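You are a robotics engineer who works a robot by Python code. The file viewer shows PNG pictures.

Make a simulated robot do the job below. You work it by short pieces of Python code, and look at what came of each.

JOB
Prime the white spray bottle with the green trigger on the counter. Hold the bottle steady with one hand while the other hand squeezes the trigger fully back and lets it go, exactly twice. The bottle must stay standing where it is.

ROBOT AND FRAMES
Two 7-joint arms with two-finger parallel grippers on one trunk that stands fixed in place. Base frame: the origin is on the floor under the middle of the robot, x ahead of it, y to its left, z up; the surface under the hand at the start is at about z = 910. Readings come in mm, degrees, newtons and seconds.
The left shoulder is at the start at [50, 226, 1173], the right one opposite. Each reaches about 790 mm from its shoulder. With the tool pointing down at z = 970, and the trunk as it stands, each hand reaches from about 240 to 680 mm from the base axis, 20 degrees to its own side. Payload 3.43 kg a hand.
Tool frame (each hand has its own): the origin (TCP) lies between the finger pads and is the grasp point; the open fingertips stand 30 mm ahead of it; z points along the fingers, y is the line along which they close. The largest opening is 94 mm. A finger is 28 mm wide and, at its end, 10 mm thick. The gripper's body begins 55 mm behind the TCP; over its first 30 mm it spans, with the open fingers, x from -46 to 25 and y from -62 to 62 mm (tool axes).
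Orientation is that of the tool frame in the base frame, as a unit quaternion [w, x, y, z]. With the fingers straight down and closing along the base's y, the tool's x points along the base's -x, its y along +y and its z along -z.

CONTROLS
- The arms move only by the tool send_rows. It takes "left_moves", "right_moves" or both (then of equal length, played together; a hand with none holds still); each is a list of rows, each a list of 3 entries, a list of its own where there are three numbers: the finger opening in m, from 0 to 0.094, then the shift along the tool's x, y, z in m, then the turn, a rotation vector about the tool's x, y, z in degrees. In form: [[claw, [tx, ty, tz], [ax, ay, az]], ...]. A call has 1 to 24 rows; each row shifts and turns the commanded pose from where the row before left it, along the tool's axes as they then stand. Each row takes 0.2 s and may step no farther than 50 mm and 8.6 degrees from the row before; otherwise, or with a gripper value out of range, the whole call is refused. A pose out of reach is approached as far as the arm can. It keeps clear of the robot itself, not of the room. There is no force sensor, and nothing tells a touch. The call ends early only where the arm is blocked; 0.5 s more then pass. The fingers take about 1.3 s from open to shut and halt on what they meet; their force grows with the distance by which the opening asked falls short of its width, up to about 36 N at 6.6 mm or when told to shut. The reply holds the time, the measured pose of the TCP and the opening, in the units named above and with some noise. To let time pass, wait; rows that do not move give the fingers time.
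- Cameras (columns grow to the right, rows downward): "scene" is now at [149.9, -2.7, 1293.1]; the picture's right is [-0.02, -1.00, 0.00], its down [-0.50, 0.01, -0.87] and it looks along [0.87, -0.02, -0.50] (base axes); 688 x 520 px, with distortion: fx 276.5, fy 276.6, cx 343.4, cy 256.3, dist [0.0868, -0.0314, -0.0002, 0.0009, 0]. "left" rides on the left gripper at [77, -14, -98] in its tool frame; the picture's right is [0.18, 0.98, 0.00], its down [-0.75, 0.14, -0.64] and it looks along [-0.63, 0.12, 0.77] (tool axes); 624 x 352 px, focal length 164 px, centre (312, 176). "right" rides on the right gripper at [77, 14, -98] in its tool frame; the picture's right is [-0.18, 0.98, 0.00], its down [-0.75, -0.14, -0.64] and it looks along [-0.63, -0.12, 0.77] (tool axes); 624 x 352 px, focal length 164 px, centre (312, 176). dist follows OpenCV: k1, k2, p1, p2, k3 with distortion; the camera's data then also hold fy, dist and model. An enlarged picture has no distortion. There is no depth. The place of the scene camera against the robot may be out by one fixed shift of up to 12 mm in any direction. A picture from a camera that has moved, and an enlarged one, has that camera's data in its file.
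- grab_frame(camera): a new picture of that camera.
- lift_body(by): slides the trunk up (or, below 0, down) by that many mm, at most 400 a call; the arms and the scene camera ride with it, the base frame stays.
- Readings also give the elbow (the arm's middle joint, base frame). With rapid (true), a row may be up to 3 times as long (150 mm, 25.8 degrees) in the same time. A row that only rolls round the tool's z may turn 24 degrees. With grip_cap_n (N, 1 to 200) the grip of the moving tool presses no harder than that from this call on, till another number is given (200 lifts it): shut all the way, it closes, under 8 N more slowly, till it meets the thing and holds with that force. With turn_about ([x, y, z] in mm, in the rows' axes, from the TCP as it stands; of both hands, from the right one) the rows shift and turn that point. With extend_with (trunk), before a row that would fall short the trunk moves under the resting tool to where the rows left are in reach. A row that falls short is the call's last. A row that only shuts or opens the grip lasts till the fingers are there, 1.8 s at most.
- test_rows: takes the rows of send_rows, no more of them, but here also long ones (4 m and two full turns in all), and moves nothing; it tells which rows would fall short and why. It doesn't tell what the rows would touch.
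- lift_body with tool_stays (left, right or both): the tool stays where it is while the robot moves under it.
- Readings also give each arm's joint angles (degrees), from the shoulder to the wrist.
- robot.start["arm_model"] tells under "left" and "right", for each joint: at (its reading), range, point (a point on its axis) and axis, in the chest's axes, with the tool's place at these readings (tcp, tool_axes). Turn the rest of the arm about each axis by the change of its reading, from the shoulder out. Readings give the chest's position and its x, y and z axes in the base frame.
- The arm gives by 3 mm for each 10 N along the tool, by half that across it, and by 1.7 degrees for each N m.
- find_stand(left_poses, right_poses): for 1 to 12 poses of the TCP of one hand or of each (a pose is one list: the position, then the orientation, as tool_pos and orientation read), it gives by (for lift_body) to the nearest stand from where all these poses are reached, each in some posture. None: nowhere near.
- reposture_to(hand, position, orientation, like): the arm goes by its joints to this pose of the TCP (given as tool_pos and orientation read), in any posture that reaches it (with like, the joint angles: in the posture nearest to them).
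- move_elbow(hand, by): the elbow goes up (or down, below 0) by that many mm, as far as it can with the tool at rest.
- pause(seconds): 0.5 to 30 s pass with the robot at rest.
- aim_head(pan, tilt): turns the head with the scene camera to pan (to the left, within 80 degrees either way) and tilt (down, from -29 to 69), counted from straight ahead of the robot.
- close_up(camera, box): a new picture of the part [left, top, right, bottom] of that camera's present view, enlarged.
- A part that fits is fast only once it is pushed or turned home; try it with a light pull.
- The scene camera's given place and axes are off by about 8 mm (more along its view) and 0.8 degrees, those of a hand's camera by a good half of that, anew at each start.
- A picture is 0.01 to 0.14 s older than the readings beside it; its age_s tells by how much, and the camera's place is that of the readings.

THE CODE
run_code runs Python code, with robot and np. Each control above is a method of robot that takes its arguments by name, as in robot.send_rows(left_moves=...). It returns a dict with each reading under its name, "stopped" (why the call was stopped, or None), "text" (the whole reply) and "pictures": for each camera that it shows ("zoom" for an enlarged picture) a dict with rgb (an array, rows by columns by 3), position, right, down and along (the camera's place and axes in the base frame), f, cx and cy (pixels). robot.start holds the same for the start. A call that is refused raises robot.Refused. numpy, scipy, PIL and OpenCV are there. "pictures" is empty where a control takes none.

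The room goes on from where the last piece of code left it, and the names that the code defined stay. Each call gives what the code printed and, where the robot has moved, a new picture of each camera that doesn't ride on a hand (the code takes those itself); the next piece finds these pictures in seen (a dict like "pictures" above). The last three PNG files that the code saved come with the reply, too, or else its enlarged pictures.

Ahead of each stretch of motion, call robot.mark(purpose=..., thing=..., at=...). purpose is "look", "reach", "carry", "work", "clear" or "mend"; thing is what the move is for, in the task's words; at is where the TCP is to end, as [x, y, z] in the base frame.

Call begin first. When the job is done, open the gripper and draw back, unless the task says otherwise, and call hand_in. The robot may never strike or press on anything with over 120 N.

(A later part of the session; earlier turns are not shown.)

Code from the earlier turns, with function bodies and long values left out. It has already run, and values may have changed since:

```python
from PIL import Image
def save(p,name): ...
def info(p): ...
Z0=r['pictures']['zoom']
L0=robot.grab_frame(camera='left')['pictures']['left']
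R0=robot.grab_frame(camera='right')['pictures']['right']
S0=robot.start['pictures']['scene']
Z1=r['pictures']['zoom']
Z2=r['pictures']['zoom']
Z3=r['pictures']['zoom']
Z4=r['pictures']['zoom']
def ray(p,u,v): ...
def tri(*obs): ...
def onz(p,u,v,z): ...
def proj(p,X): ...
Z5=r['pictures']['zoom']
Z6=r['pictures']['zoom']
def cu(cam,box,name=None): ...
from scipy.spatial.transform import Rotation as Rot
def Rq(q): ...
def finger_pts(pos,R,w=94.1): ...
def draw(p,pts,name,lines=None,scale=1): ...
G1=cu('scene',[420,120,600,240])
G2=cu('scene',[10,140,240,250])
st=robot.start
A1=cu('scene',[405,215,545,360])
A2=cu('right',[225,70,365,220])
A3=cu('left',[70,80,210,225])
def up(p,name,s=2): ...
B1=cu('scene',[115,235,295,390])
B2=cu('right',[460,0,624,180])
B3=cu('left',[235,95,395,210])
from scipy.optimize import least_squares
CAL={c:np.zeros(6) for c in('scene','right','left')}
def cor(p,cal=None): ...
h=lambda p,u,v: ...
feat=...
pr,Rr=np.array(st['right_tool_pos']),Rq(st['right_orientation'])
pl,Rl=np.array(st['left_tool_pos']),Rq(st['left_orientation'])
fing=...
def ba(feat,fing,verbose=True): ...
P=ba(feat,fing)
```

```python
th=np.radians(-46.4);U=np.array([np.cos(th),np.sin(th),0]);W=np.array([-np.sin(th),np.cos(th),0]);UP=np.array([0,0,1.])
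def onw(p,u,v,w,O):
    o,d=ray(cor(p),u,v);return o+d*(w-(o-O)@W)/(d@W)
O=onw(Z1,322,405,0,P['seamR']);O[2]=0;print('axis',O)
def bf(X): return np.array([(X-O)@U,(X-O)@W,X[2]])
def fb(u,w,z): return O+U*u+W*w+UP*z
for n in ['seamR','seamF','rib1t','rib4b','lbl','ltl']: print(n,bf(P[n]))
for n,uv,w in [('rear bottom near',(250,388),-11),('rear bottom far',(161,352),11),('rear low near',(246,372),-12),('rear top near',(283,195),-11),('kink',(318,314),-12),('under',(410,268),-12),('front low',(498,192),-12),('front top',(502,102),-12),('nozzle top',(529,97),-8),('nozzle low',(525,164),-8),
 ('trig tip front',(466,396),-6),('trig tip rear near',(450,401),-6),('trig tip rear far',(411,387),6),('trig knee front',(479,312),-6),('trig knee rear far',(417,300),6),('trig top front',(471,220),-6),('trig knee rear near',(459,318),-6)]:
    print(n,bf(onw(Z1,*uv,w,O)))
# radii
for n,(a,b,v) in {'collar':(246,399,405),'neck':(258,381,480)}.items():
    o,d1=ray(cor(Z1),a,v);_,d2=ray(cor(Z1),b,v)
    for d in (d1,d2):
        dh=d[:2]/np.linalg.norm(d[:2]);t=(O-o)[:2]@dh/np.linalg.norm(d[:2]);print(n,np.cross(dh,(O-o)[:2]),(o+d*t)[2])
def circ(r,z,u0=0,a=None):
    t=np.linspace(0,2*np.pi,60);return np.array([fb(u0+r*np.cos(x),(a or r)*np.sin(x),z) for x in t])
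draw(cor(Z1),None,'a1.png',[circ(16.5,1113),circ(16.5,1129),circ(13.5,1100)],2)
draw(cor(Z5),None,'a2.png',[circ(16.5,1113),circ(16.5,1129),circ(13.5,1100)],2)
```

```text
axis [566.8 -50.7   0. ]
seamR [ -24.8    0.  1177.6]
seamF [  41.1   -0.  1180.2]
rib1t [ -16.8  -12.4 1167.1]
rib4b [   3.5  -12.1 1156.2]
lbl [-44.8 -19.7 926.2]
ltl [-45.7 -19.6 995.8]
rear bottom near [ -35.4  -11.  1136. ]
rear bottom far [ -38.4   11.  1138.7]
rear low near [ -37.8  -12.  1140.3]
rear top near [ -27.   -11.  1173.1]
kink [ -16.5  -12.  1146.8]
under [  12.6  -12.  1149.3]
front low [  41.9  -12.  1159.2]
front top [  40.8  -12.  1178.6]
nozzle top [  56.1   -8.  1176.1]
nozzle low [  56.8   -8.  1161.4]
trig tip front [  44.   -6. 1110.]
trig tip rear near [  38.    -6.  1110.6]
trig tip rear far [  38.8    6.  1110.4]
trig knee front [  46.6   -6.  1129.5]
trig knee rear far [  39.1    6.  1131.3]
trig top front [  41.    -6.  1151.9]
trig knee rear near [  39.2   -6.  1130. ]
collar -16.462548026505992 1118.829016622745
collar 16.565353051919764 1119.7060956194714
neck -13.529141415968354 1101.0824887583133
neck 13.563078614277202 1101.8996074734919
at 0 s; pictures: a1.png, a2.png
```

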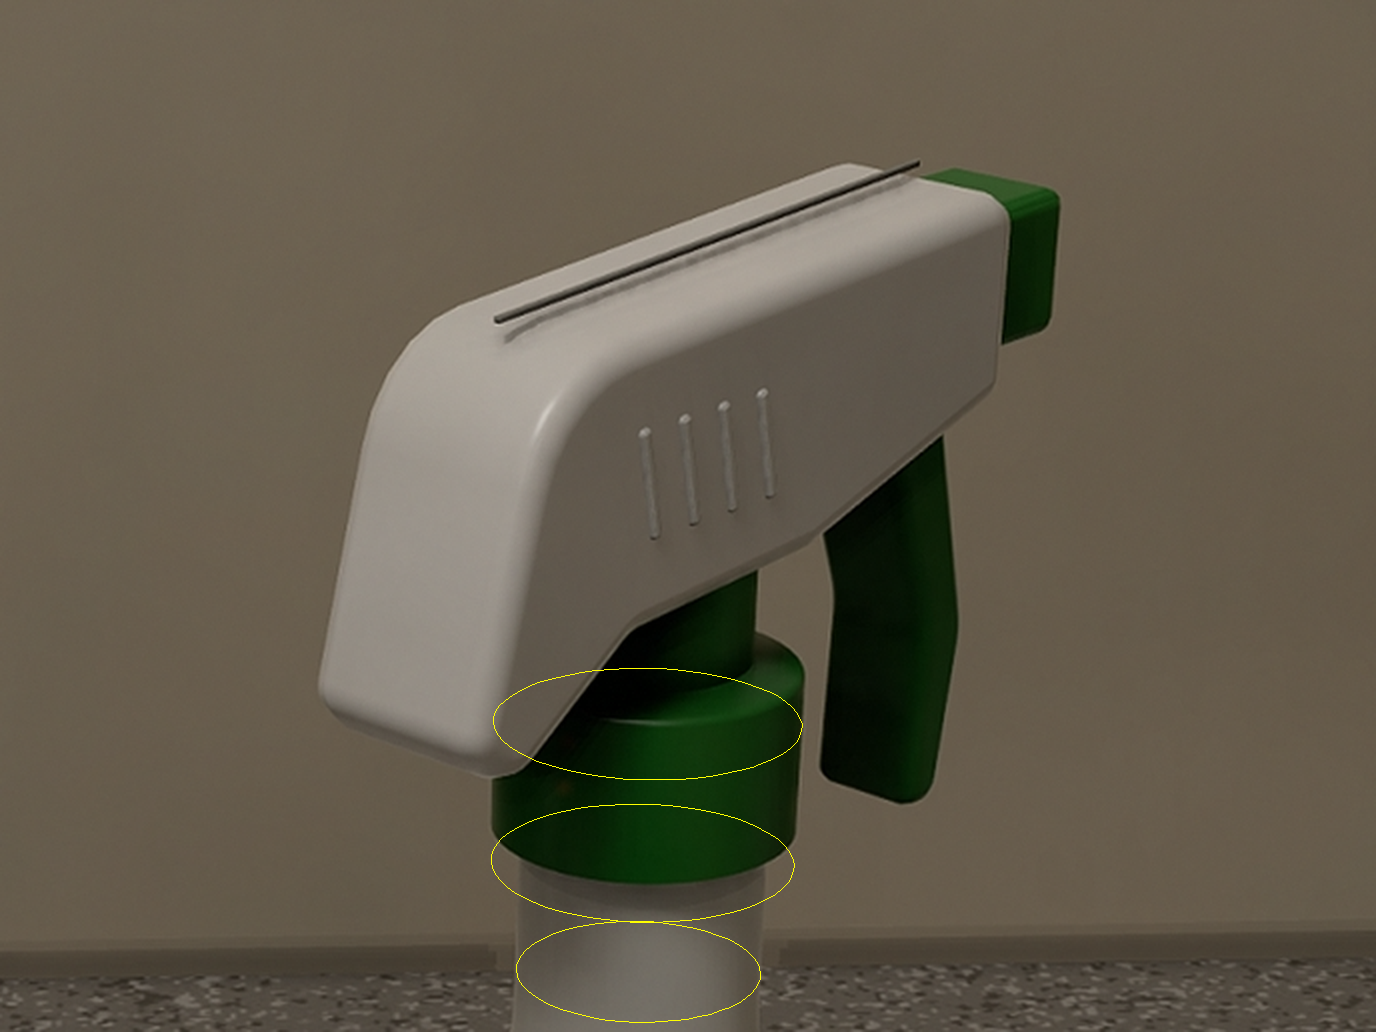

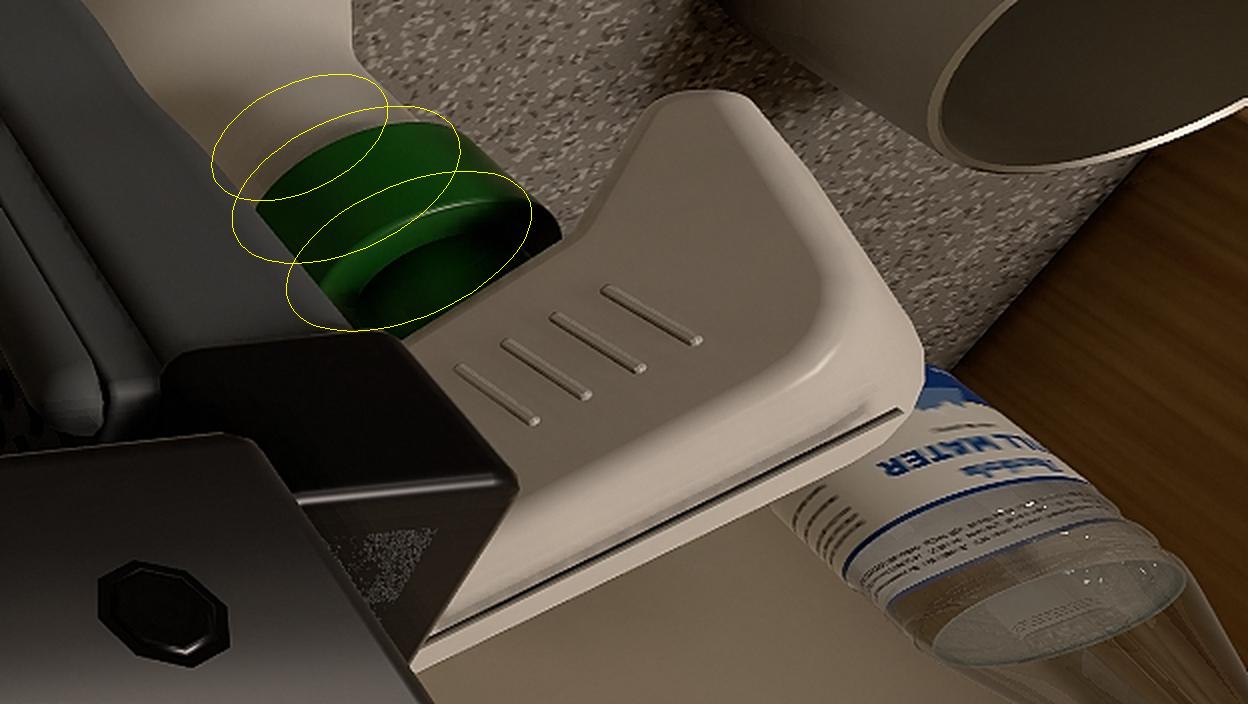

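```python
def sup(a,b,z,u0,n=2.6):
    t=np.linspace(0,2*np.pi,120);c,s=np.cos(t),np.sin(t)
    return np.array([fb(u0+a*np.sign(x)*abs(x)**(2/n),b*np.sign(y)*abs(y)**(2/n),z) for x,y in zip(c,s)])
for uv in [(218,425),(240,447),(290,459),(350,438),(400,405),(440,365)]:
    print(uv,bf(onz(cor(Z2),*uv,914)))
for uv in [(293,434),(340,422),(400,385),(446,335)]:
    print('label low',uv,bf(onz(cor(Z2),*uv,926.2)))
for uv in [(296,277),(350,260),(400,233),(440,204),(461,180)]:
    print('label top',uv,bf(onz(cor(Z2),*uv,995.8)))
ls=[sup(52,29,z,-4) for z in (918,960,996,1015)]
draw(cor(Z2),None,'a1.png',ls,2);draw(cor(Z3),None,'a2.png',ls,2)
AM=st['arm_model']
def fk(hand,q,full=False):
    m=AM[hand];R=np.eye(3);t=np.zeros(3);pts=[]
    for i in range(7):
        a=np.array(m['axis'][i]);p=np.array(m['point'][i]);pts.append(R@p+t)
        Ri=Rot.from_rotvec(a/np.linalg.norm(a)*np.radians(q[i]-m['at'][i])).as_matrix()
        t=R@(p-Ri@p)+t;R=R@Ri
    c=np.array(st['chest position'])
    out=(R@np.array(m['tcp'])+t+c,R@np.array(m['tool_axes']).T)
    return out+(np.array(pts)+c,) if full else out
def ik(hand,pos,Rm,q0,wreg=0.02):
    rg=np.array(AM[hand]['range'])
    def f(q):
        p,R=fk(hand,q);return np.r_[p-pos,np.degrees(Rot.from_matrix(R@Rm.T).as_rotvec())*3,(q-q0)*wreg]
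    s=least_squares(f,np.clip(q0,rg[:,0]+1,rg[:,1]-1),bounds=(rg[:,0],rg[:,1]));return s.x,np.linalg.norm(s.fun[:6])
def toolR(d,pitch,camup):
    z=d*np.cos(np.radians(pitch))-UP*np.sin(np.radians(pitch));x=UP-z*(z@UP);x/=np.linalg.norm(x)
    if not camup:x=-x
    return np.array([x,np.cross(z,x),z]).T
def qof(R):
    q=Rot.from_matrix(R).as_quat();return [float(q[3]),float(q[0]),float(q[1]),float(q[2])]
for hand,pos,d,pit in [('left',fb(-15,0,985),U,20),('right',fb(12,-10,1114),W,0),('right',fb(12,-10,1114),W,10)]:
    for cu_ in (True,False):
        Rm=toolR(d,pit,cu_);q=np.array(AM[hand]['at']);p0,R0_=fk(hand,q)
        rv=Rot.from_matrix(R0_.T@Rm).as_rotvec();worst=0
        for s in np.linspace(0.1,1,10):
            q,e=ik(hand,p0+(pos-p0)*s,R0_@Rot.from_rotvec(rv*s).as_matrix(),q);worst=max(worst,e)
        print(hand,pit,'camup',cu_,'turn',np.degrees(np.linalg.norm(rv)).round(),q,round(worst,1),fk(hand,q,True)[2][3])
```

```text
(218, 425) [-52.  12. 914.]
(240, 447) [-54.3  -1.6 914. ]
(290, 459) [-45.9 -18.5 914. ]
(350, 438) [-23.1 -26.9 914. ]
(400, 405) [  2.9 -28.9 914. ]
(440, 365) [ 30.8 -25.8 914. ]
label low (293, 434) [-45.4 -19.2 926.2]
label low (340, 422) [-29.3 -27.1 926.2]
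label low (400, 385) [  0.5 -30.1 926.2]
label low (446, 335) [ 34.5 -24.9 926.2]
label top (296, 277) [-45.3 -19.3 995.8]
label top (350, 260) [-26.  -25.9 995.8]
label top (400, 233) [ -2.7 -28.2 995.8]
label top (440, 204) [ 20.4 -27.3 995.8]
label top (461, 180) [ 37.5 -23.5 995.8]
left 20 camup True turn 142.0 [ 104.8   16.3 -133.8   97.1  -24.3  -28.7  -40.7] 0.0 [ 339.   298.1 1235.5]
left 20 camup False turn 82.0 [  73.1   28.7  -91.2   97.  -164.    25.7 -116.4] 0.0 [ 313.5  355.3 1092.6]
right 0 camup True turn 150.0 [ 88.7  48.1 -99.5 107.4 -34.3 -18.8 -58.3] 0.0 [ 267.  -437.3 1165.1]
right 0 camup False turn 98.0 [  60.1   45.   -63.1  107.4 -158.8   15.9 -130.9] 0.0 [ 251.  -426.6 1067.7]
right 10 camup True turn 147.0 [  61.    43.2  -57.9  107.7 -133.    29.2   25.2] 0.0 [ 258.3 -420.1 1069.5]
right 10 camup False turn 89.0 [  72.4   47.   -72.7  107.7 -140.2   22.9 -139.6] 0.0 [ 262.2 -433.4 1111.9]
at 0 s; pictures: a1.png, a2.png
```

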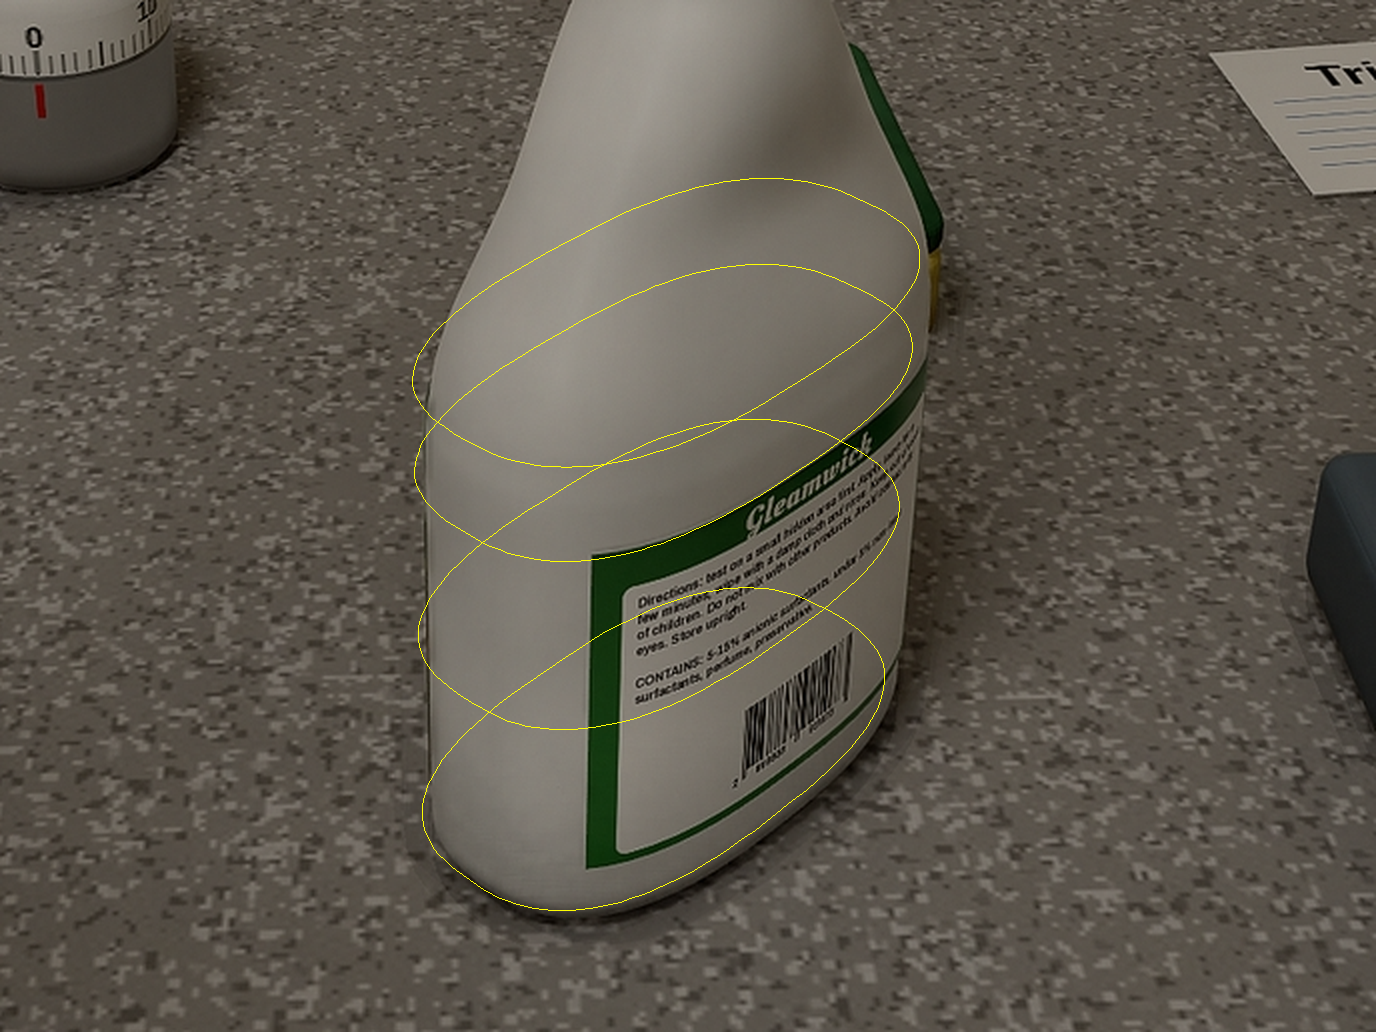

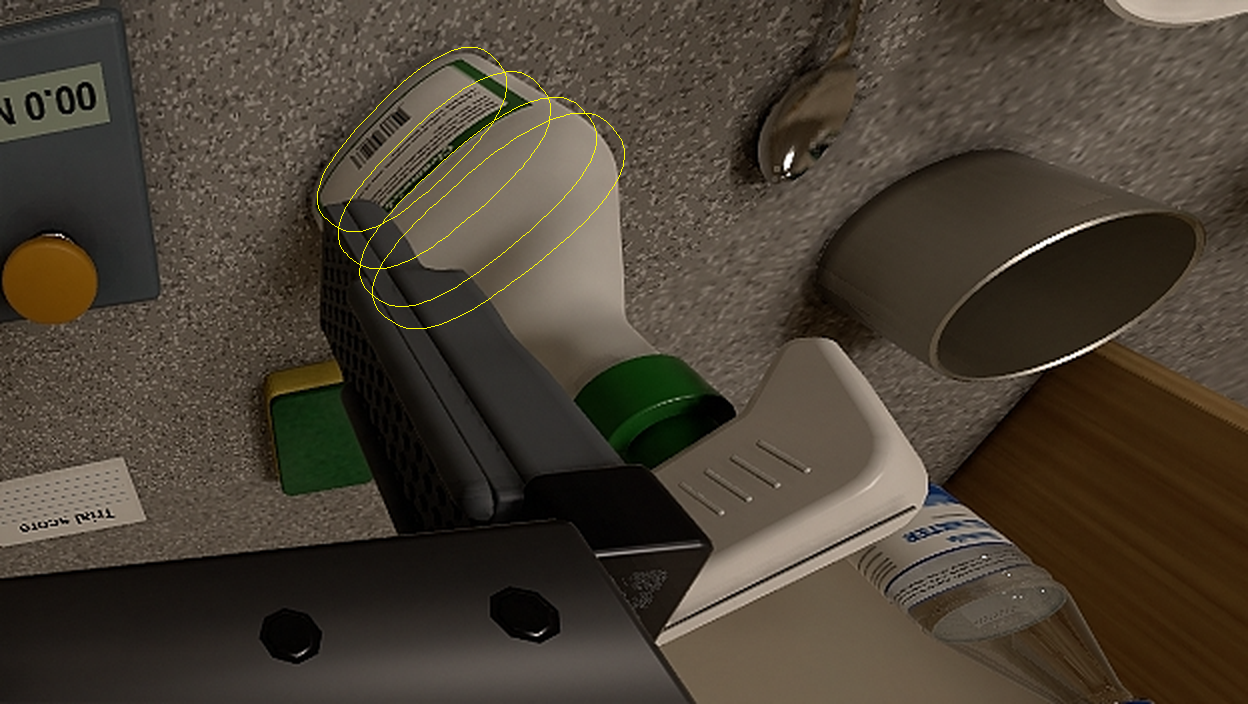

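```python
CMD={'left':[pl.astype(float),Rl.copy()],'right':[pr.astype(float),Rr.copy()]}
def rows_for(start,poses,ws):
    p,R=start;rows=[]
    for (p2,R2),w in zip(poses,ws):
        rows.append([float(w)/1000,(R.T@(p2-p)/1000).tolist(),np.degrees(Rot.from_matrix(R.T@R2).as_rotvec()).tolist()]);p,R=p2,R2
    return rows
def ease(n,k=0.25):
    t=(np.arange(n)+0.5)/n;v=np.minimum(1,np.minimum(t,1-t)/k+0.1);return np.cumsum(v)/v.sum()
def path(start,p2,R2,n,via=None):
    p,R=start;rv=Rot.from_matrix(R.T@R2).as_rotvec();out=[]
    for s in ease(n):
        x=p+(p2-p)*s if via is None else (1-s)**2*p+2*s*(1-s)*via+s*s*p2
        out.append((x,R@Rot.from_rotvec(rv*s).as_matrix()))
    return out
RL=toolR(U,30,False);RR=toolR(W,0,False)
gL=fb(-16,0,982);preL=gL-RL[:,2]*95
preR=fb(16,-75,1111)
n=16
pL=path(CMD['left'],preL,RL,n,via=preL-RL[:,2]*90+UP*20);pR=path(CMD['right'],preR,RR,n,via=preR-W*45+UP*10)
rowsL=rows_for(CMD['left'],pL,[94]*n);rowsR=rows_for(CMD['right'],pR,np.linspace(90,78,n).round(1).tolist()[:0]+[78]*n)
for rws in (rowsL,rowsR):print(max(np.linalg.norm(r[1]) for r in rws),max(np.linalg.norm(r[2]) for r in rws))
exL=rows_for(pL[-1],[(gL,RL)],[94]);exR=rows_for(pR[-1],[(fb(16,-5,1111),RR)],[78])
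t=robot.test_rows(left_moves=rowsL+exL,right_moves=rowsR+exR);print(t['text'])
print(gL,preL,preR)
for uv in [(313,220),(359,222)]:
    o,d=ray(cor(Z0),*uv);t_=(O-o)[:2]@d[:2]/(d[:2]@d[:2]);print('neck flare',bf(o+d*t_))
for nm,uv,z in [('bowl near',(B1,400,880),955),('bowl right',(B1,817,570),955),('bowl far',(B1,620,452),955),('cup',(B1,930,120),985)]:
    print(nm,onz(cor(uv[0]),uv[1]/2,uv[2]/2,z))
for (p,R) in pL[5::2]+[(gL,RL)]: print(p,'cam',p+R@np.array([108,-14,-103]))
```

```text
0.023623286585347465 5.820422675185892
0.011184305374337506 7.65055940253149
every row is in reach
[555.8 -39.1 982. ] [ 499.    20.5 1029.5] [ 523.5 -114.  1111. ]
neck flare [  -8.9    9.9 1089.7]
neck flare [   9.   -11.5 1089.3]
bowl near [417.5 245.3 955. ]
bowl right [509.2 187.8 955. ]
bowl far [557.9 258.1 955. ]
cup [688.4 203.7 985. ]
[ 422.5  106.5 1140.4] cam [ 288.3  135.6 1200.5]
[ 441.8   83.8 1109.3] cam [ 304.6  131.7 1145.9]
[ 460.4   62.6 1081.2] cam [ 325.9  127.7 1092.9]
[ 478.4   42.6 1056. ] cam [ 352.3  122.6 1042.7]
[ 493.1   26.7 1036.8] cam [ 378.5  117.2 1002.9]
[ 499.    20.5 1029.5] cam [390.1 114.5 987.5]
[555.8 -39.1 982. ] cam [446.9  54.9 940. ]
at 0 s; pictures: scene
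```

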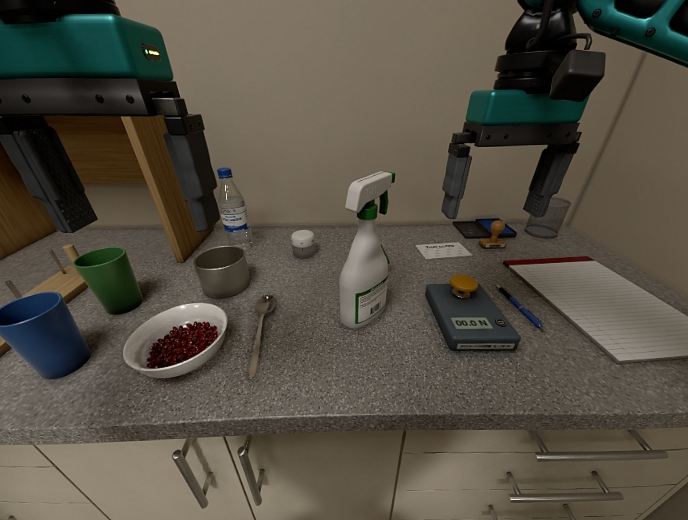

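```python
LOG=[]
def show(r):
    print('t',r['time'],'stopped',r['stopped'])
    for hd in('left','right'):
        p=np.array(r[hd+'_tool_pos']);R=Rq(r[hd+'_orientation'])
        print(hd,'bf',bf(p),'err',p-CMD[hd][0],'rot',np.degrees(Rot.from_matrix(R@CMD[hd][1].T).as_rotvec()),'w',r[hd+'_gripper_width'],r[hd+'_joint angles'],r[hd+'_elbow'])
def go(left=None,right=None,**kw):
    a={}
    for hd,x in(('left',left),('right',right)):
        if x is not None: a[hd+'_moves']=rows_for(CMD[hd],*x)
    r=robot.send_rows(**a,**kw)
    for hd,x in(('left',left),('right',right)):
        if x is not None: CMD[hd]=[x[0][-1][0].copy(),x[0][-1][1].copy()]
    LOG.append(r);show(r);return r
def grab(cam,name=None,s=2):
    p=robot.grab_frame(camera=cam)['pictures'][cam];p['cam']=cam
    if name: up(p,name,s)
    return p
def cu(cam,box,name=None,s=2):
    p=robot.close_up(camera=cam,box=box)['pictures']['zoom'];p['cam']=cam
    if name: up(p,name,s)
    return p
robot.mark(purpose='reach',thing='spray bottle',at=gL.round().tolist())
r=go(left=(pL,[94]*n),right=(pR,[78]*n))
L1=grab('left','a1.png');R1=grab('right','a2.png')
```

```text
t 3.7 stopped None
left bf [ -99.3   -0.7 1029. ] err [-1.2  0.2 -0.5] rot [0.2 0.2 0.3] w 94.1 [92.6, 41.5, -102.9, 116.4, -142.9, 33.0, -119.8] [291.8, 411.0, 1180.5]
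right bf [  16.7  -77.6 1110. ] err [-1.4 -2.3 -1. ] rot [-0.1  0.2 -0.1] w 77.8 [54.9, 57.8, -60.7, 118.2, -163.2, 13.2, -123.8] [197.6, -471.4, 1081.4]
at 4 s; pictures: scene, a1.png, a2.png
```

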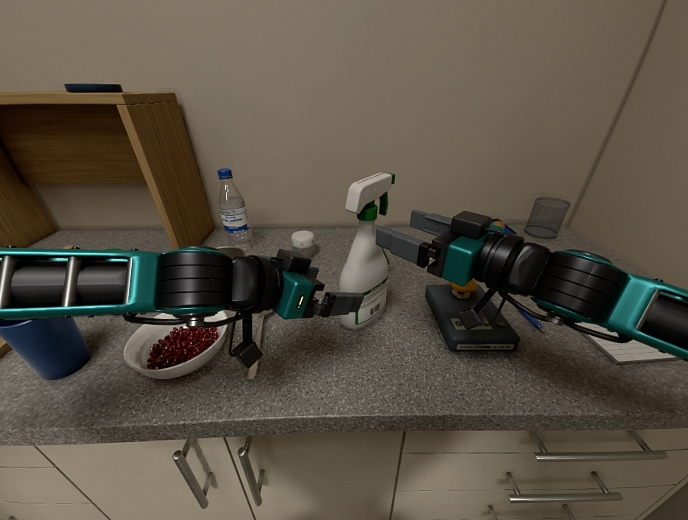

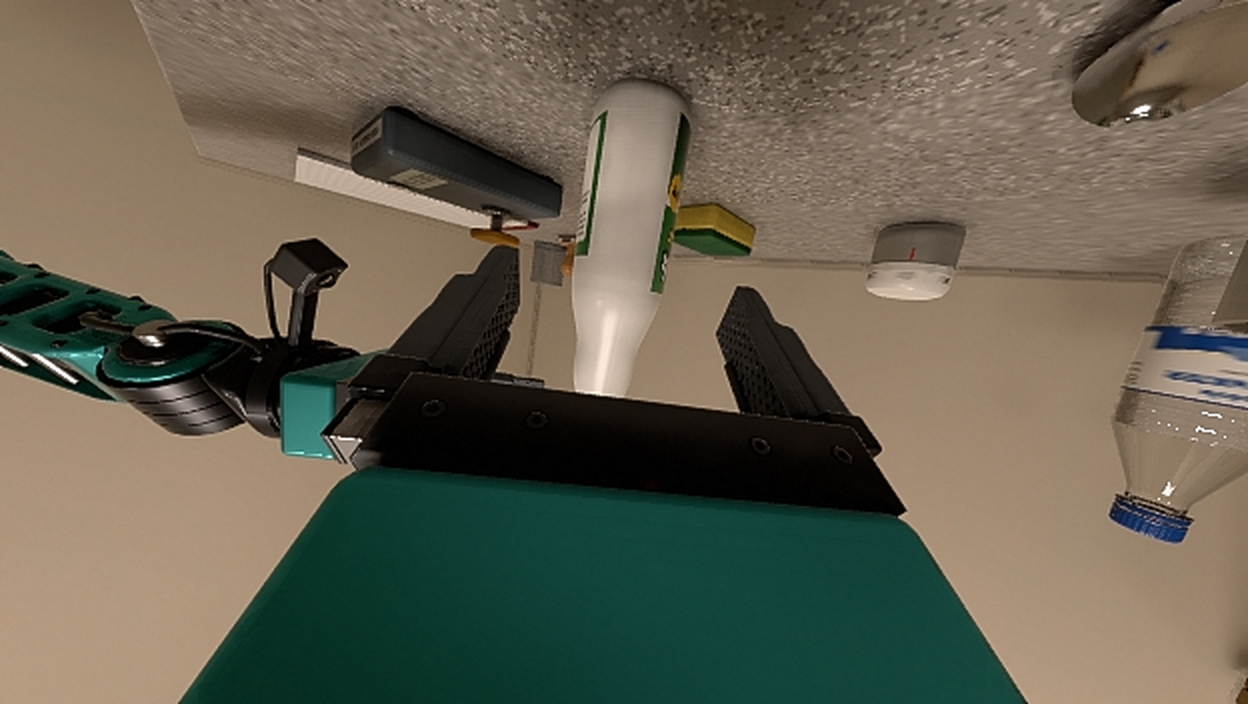

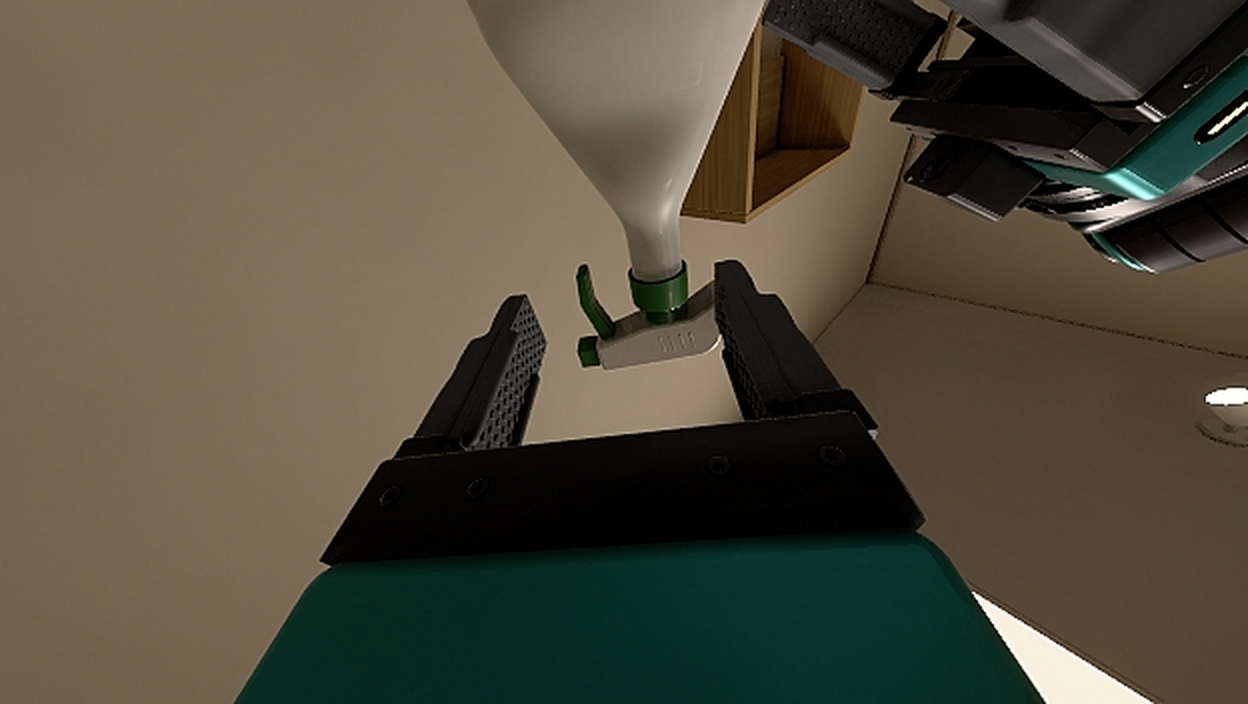

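```python
C1=cu('right',[270,110,380,200]);C2=cu('left',[240,25,400,205]);C3=cu('scene',[330,160,470,290])
prof=[np.array([fb(44,-6,1110),fb(46.6,-6,1129.5),fb(41,-6,1152)]),np.array([fb(-38,-12,1137),fb(-16.5,-12,1146.8),fb(12.6,-12,1149.3),fb(41.9,-12,1159),fb(41,-12,1178.6)]),circ(16.5,1117.5),circ(16.5,1135.5)]
draw(cor(C1),np.array([P[k] for k in('rib1t','rib4t','rib1b','rib4b')]),'a1.png',prof,2)
draw(cor(C2),np.array([P['lbl'],P['ltl'],fb(-45.3,19.4,926.2),fb(-45.3,19.4,995.8)]),'a2.png',[sup(54,28.5,z,0) for z in(926,996)],2)
rr=LOG[-1]
draw(cor(C3),finger_pts(rr['right_tool_pos'],Rq(rr['right_orientation']),77.8),'a3.png',prof,2)
print(info({k:v for k,v in C3.items()}))
```

```text
{'position': [149.8, -2.6, 1294.9], 'right': [-0.0242, -0.9997, 0.0], 'down': [-0.4985, 0.0121, -0.8668], 'along': [0.8665, -0.021, -0.4987], 'f': 1106.5, 'cx': 122.0, 'cy': 381.2, 'age_s': 0.049, 'cam': 'scene'}
at 4 s; pictures: a1.png, a2.png, a3.png
```

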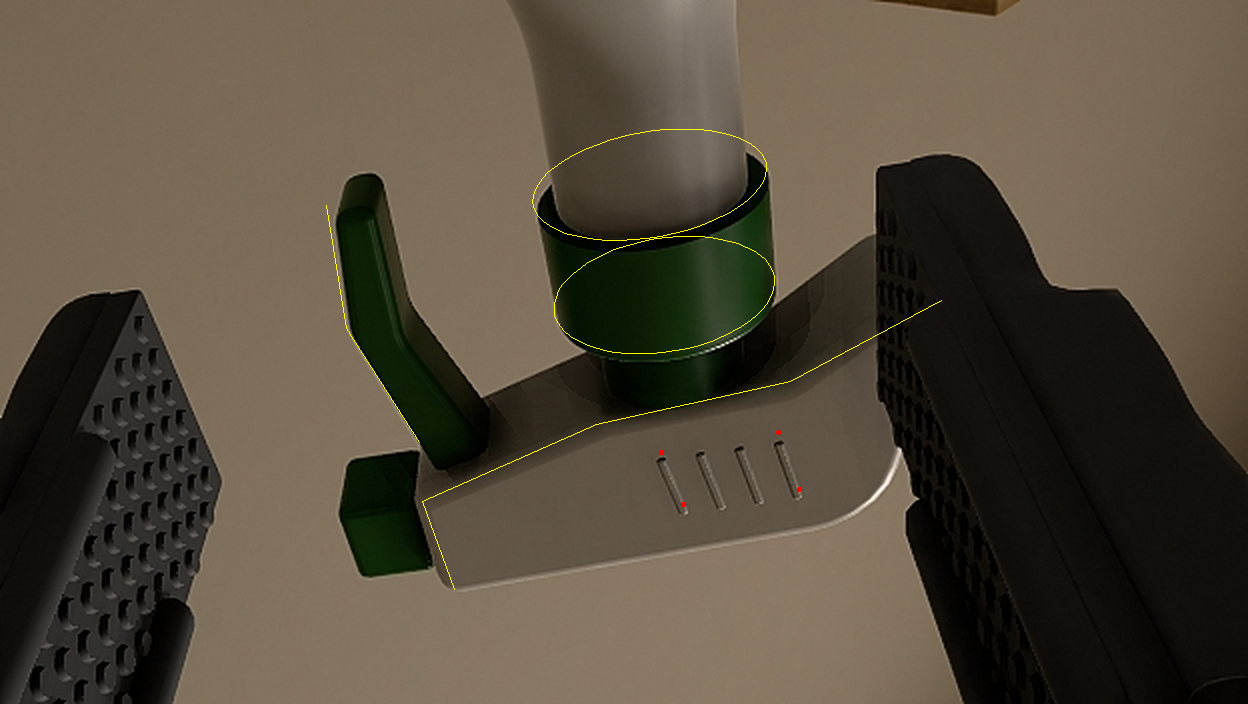

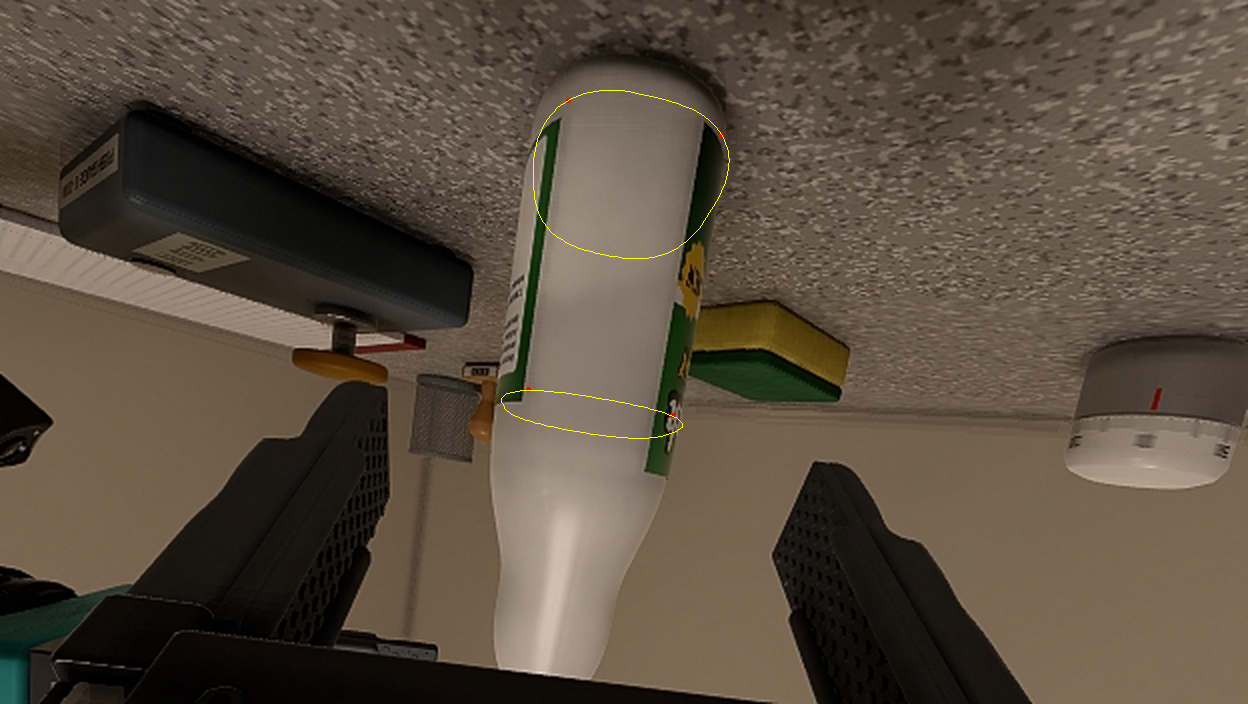

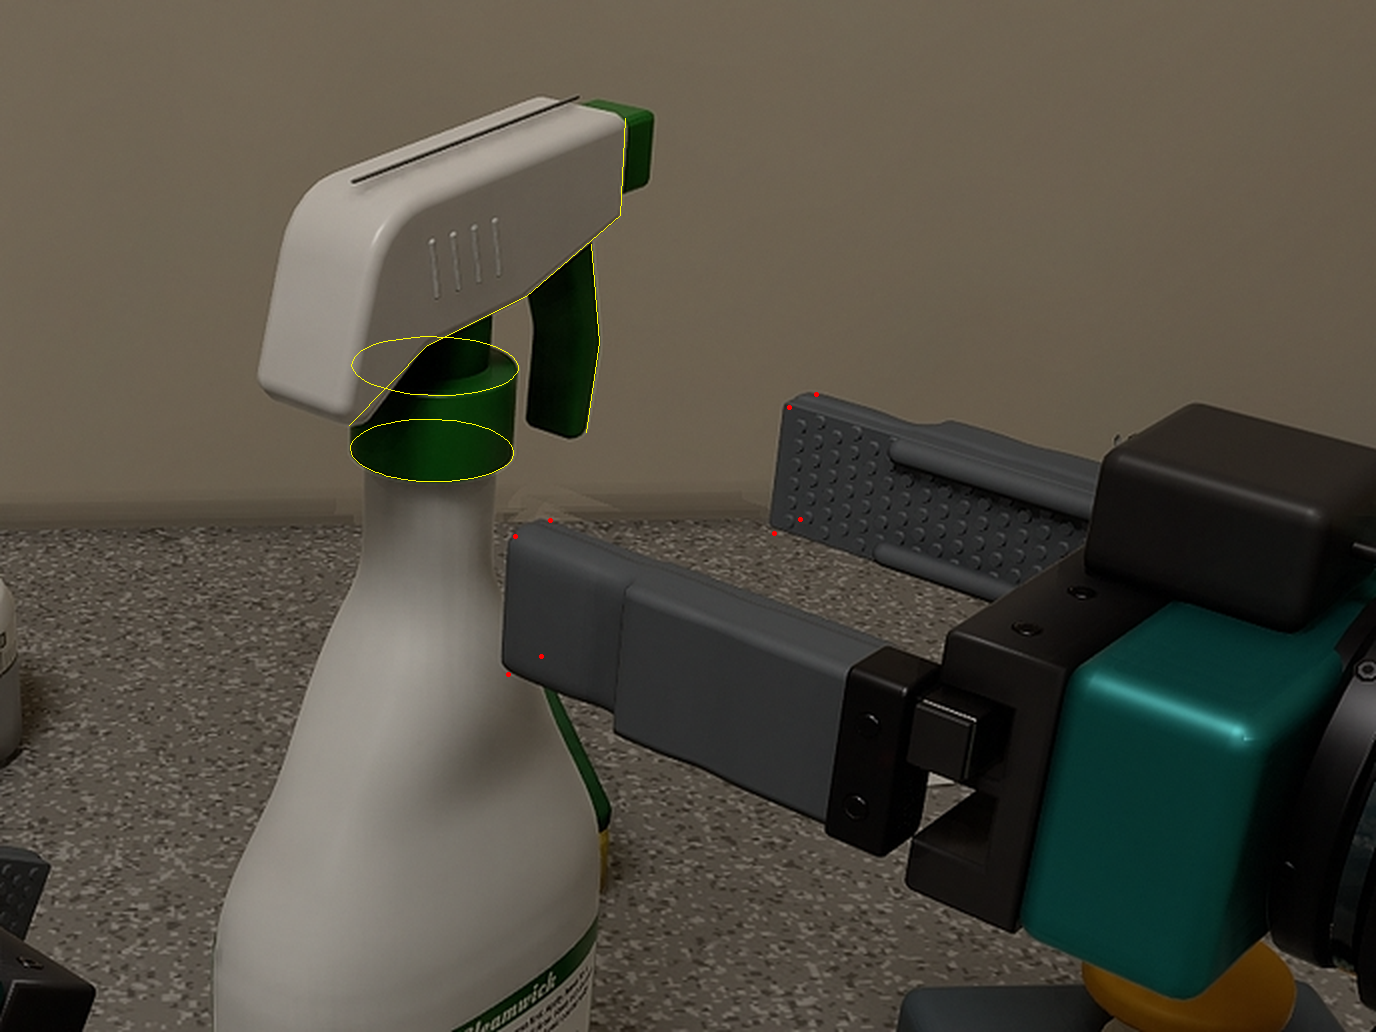

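```python
feat['rib4b'].append(h(C1,661,460));feat['rib4t'].append(h(C1,684,513));feat['rib1b'].append(h(C1,779,441));feat['rib1t'].append(h(C1,799,497))
feat['rib4b'].append(h(C3,499,275));feat['rib4t'].append(h(C3,495,219));feat['rib1b'].append(h(C3,437,297));feat['rib1t'].append(h(C3,432,241))
feat['lbl'].append(h(C2,560,119));feat['ltl'].append(h(C2,521,401))
feat['d4'].append(h(C2,171,233));feat['d1'].append(h(C2,249,260));feat['d2'].append(h(C2,205,273));feat['d3'].append(h(C2,133,254))
feat['timer']=[h(C2,1156,399),h(B1,1315,99)]
feat.pop('bean');feat.pop('spoon2')
p_=np.array(rr['right_tool_pos']);R_=Rq(rr['right_orientation']);dw=(94.1-77.8)/2
fing+=[(p_+R_[:,1]*dw,R_,-1,-1,h(C3,786,404)),(p_+R_[:,1]*dw,R_,1,-1,h(C3,770,527)),(p_+R_[:,1]*dw,R_,1,-1,h(C1,139,290)),(p_+R_[:,1]*dw,R_,-1,-1,h(C1,222,483)),(p_-R_[:,1]*dw,R_,1,1,h(C1,877,168))]
P=ba(feat,fing)
for n_ in ['seamR','seamF','rib1t','rib4t','rib1b','rib4b','lbl','ltl']: print(n_,bf(P[n_]))
draw(cor(C2),np.array([P['lbl'],P['ltl'],fb(-45.3,19.4,926.2),fb(-45.3,19.4,995.8)]),'a2.png',[sup(54,28.5,z,0) for z in(926,996)],2)
# body centre from the left camera's silhouette
for a,b in [((520,200),(713,230)),((497,400),(677,425))]:
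    ws=[]
    for uv in(a,b):
        o,d=ray(cor(C2),uv[0]/2,uv[1]/2);X=o+d*(-18-(o-O)@U)/(d@U);ws.append(bf(X))
    print(ws)
```

```text
{'scene': [1.3, 4.37, 0.72, -0.47, -0.2, 0.4], 'right': [-0.33, -1.86, 4.01, 0.19, -0.02, -0.05], 'left': [-0.35, 5.14, -0.58, 0.31, -0.29, 0.2]} [ 13.6   0.8  -0.2 917. ] 45.575627069416505
d1 [ 510.8 -196.4  949.6] [ 0.4 -1.   0.2 -0.2 -0.   0.2  0.  -0.4]
d2 [ 510.4 -255.5  949.7] [-0.4 -1.4 -0.8  0.1  0.8  0.  -4.5 -0.1]
d3 [ 484.3 -254.9  950.2] [-0.3 -1.4 -0.   0.2 -0.1  0.4 -2.2 -1.1]
d4 [ 484.1 -195.7  949.8] [ 0.7 -0.6  0.3 -1.  -0.3 -0.1  1.4 -0.2]
btn [ 496.4 -273.9  951.1] [ 0.5 -0.1 -0.1 -0.5  0.2  0.6]
c1 [ 835. -221.  917.] [-0.1  0.8 -0.1  0.3]
c2 [ 849.8 -345.7  917. ] [-0.3  0.3  0.1  1.3 -0.2 -0.6]
c3 [ 774.1 -352.8  916.9] [-0.4  0.2  0.2  0.9 -0.3 -0.6]
c4 [ 761.  -229.2  917. ] [0.1 0.6 0.1 0.2]
pen [ 567.2 -356.1  919.6] [ 0.4 -0.3  0.1 -0.1  0.1 -0.1]
lbl [519.  -31.9 930.1] [ 1.9 -1.4  0.8  0.1 -0.   0.4 -0.2 -0.5]
ltl [518.8 -31.5 998.6] [ 0.6  0.2  0.3 -0.2 -0.7  0.6  0.2 -0.3]
spoon [425.3 133.  916.1] [-1.6 -0.4 -0.8 -0.9 -0.3  0.4]
seamR [ 549.   -32.8 1178.3] [-0.2 -0.7 -0.  -0.1]
seamF [ 592.3  -80.5 1182.2] [ 0.5 -1.5  0.2 -0.3]
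rib1t [ 545.5  -47.2 1167.8] [ 0.   0.3 -0.2  0.3  0.6 -0.1 -0.  -0.1]
rib4t [ 558.   -60.4 1167.6] [ 0.4  0.6 -0.   0.4  0.3 -0.1  0.2  0.8]
rib1b [ 547.5  -48.7 1156.6] [-0.3 -0.3 -0.3  0.2  0.5 -0.1 -0.  -0.2]
rib4b [ 559.8  -61.7 1156.8] [-0.9 -1.8 -0.7  0.1  0.9 -0.1 -0.3 -0.8]
timer [778.1  88.4 941.1] [0.3 0.3 1.4 0.5]
f0  [-0.6  1.2]
f1  [-1.   1.1]
f2  [-0.6  1.5]
f3  [-1.3  0.1]
f4  [-0.4  0.2]
f5  [-0.1  0.2]
f6  [-0.4  1.2]
f7  [0.3 1. ]
f8  [-1.3  0.3]
f9  [-0.8 -2.4]
f10  [2.6 2.6]
f11  [2.4 3. ]
f12  [-0.6  0.6]
f13  [-0.7 -0.9]
f14  [2.3 3.5]
f15  [2.9 3. ]
f16  [-3.7 -1.3]
f17  [-3.1 -0.4]
f18  [ 1.7 -4.3]
seamR [ -25.2   -0.6 1178.3]
seamF [  39.1   -2.1 1182.2]
rib1t [ -17.2  -13.  1167.8]
rib4t [   0.9  -13.1 1167.6]
rib1b [ -14.8  -12.6 1156.6]
rib4b [   3.1  -12.7 1156.8]
lbl [-46.6 -21.6 930.1]
ltl [-47.  -21.5 998.6]
[array([-18. , -30.7, 939.4]), array([-18. ,  27.3, 936.5])]
[array([-18. , -29.8, 996.4]), array([-18. ,  26.7, 994.5])]
at 4 s; pictures: a2.png
```

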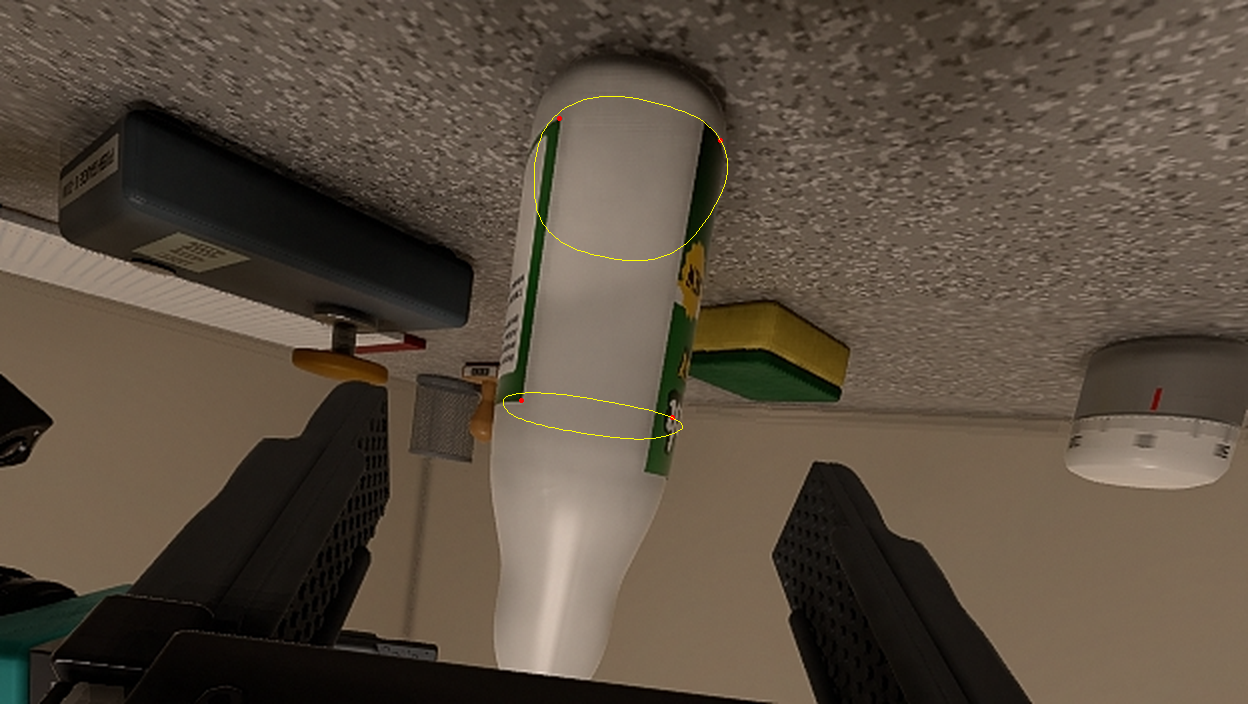

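```python
O=O-W*1.0
for uv in [(680,210),(700,160),(725,100),(750,40),(765,2)]:
    print('rear',bf(onw(R1,uv[0]/2,uv[1]/2,0,O)))
for uv in [(622,222),(560,140),(500,65),(470,5)]:
    print('front',bf(onw(R1,uv[0]/2,uv[1]/2,0,O)))
for x,z in [(-46,-55),(-20,-55),(0,-55),(25,-55),(108,-103)]:
    print((x,z),bf(fb(-16,0,982)+RL@np.array([x,0,z])))
o,d=ray(cor(L1),316/2,238/2);print('right cam low corner',bf(o+d*(-8-(o-O)@U)/(d@U)))
for n_,uv in [('tip front',(337,218)),('tip rear',(372,213)),('knee front',(349,332)),('knee rear',(398,335)),('top front',(436,467)),('top rear',(476,455)),('collar rear',(772,230))]:
    print(n_,bf(onw(C1,uv[0]/2,uv[1]/2,-6 if 'collar' not in n_ else 0,O)))
```

```text
rear [ -15.7   -0.  1089.4]
rear [ -26.2    0.  1069.5]
rear [ -37.1    0.  1049.7]
rear [ -46.1    0.  1033.3]
rear [ -50.8   -0.  1024.2]
front [  13.5    0.  1089.8]
front [  33.5   -0.  1050.5]
front [  48.8   -0.  1022.6]
front [  52.5    0.  1005.5]
(-46, -55) [ -40.6    0.  1049.3]
(-20, -55) [ -53.6   -0.  1026.8]
(0, -55) [ -63.6    0.  1009.5]
(25, -55) [-76.1   0.  987.8]
(108, -103) [-159.2    0.   940. ]
right cam low corner [  -8.  -178.1 1011.3]
tip front [  42.6   -6.  1111.3]
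tip rear [  37.6   -6.  1111.4]
knee front [  45.9   -6.  1129.2]
knee rear [  38.9   -6.  1131.1]
top front [  38.9   -6.  1156. ]
top rear [  32.1   -6.  1154.8]
collar rear [ -17.1    0.  1127.4]
at 4 s; pictures: none, as the robot has not moved
```

```python
gL=fb(-20,0.3,982)
robot.mark(purpose='reach',thing='spray bottle',at=gL.round().tolist())
pp=path(CMD['left'],gL,RL,7)
r=go(left=(pp+[pp[-1]]*2,[90,86,82,78,76,76,70,58,0]),grip_cap_n=30)
R2=grab('right');L2=grab('left','a1.png');C4=cu('right',[270,110,380,200]);C5=cu('scene',[290,160,470,345],'a3.png')
draw(cor(C4),np.array([P[k] for k in('rib1t','rib4t','rib1b','rib4b')]),'a2.png',[circ(16.5,1118.5),circ(16.5,1136.5)],2)
```

```text
t 6.2 stopped None
left bf [-21.1  -1.4 981.9] err [-2.  -0.4 -0.1] rot [ 0.1 -0.2  0.2] w 59.3 [86.2, 27.1, -102.7, 97.9, -146.9, 28.7, -119.0] [328.0, 348.1, 1151.0]
right bf [  16.6  -76.4 1110. ] err [-1.3 -2.1 -1. ] rot [-0.1  0.2  0.1] w 77.8 [54.1, 57.5, -59.2, 118.3, -159.6, 13.7, -127.6] [198.4, -473.7, 1078.3]
at 6 s; pictures: scene, a1.png, a3.png, a2.png
```

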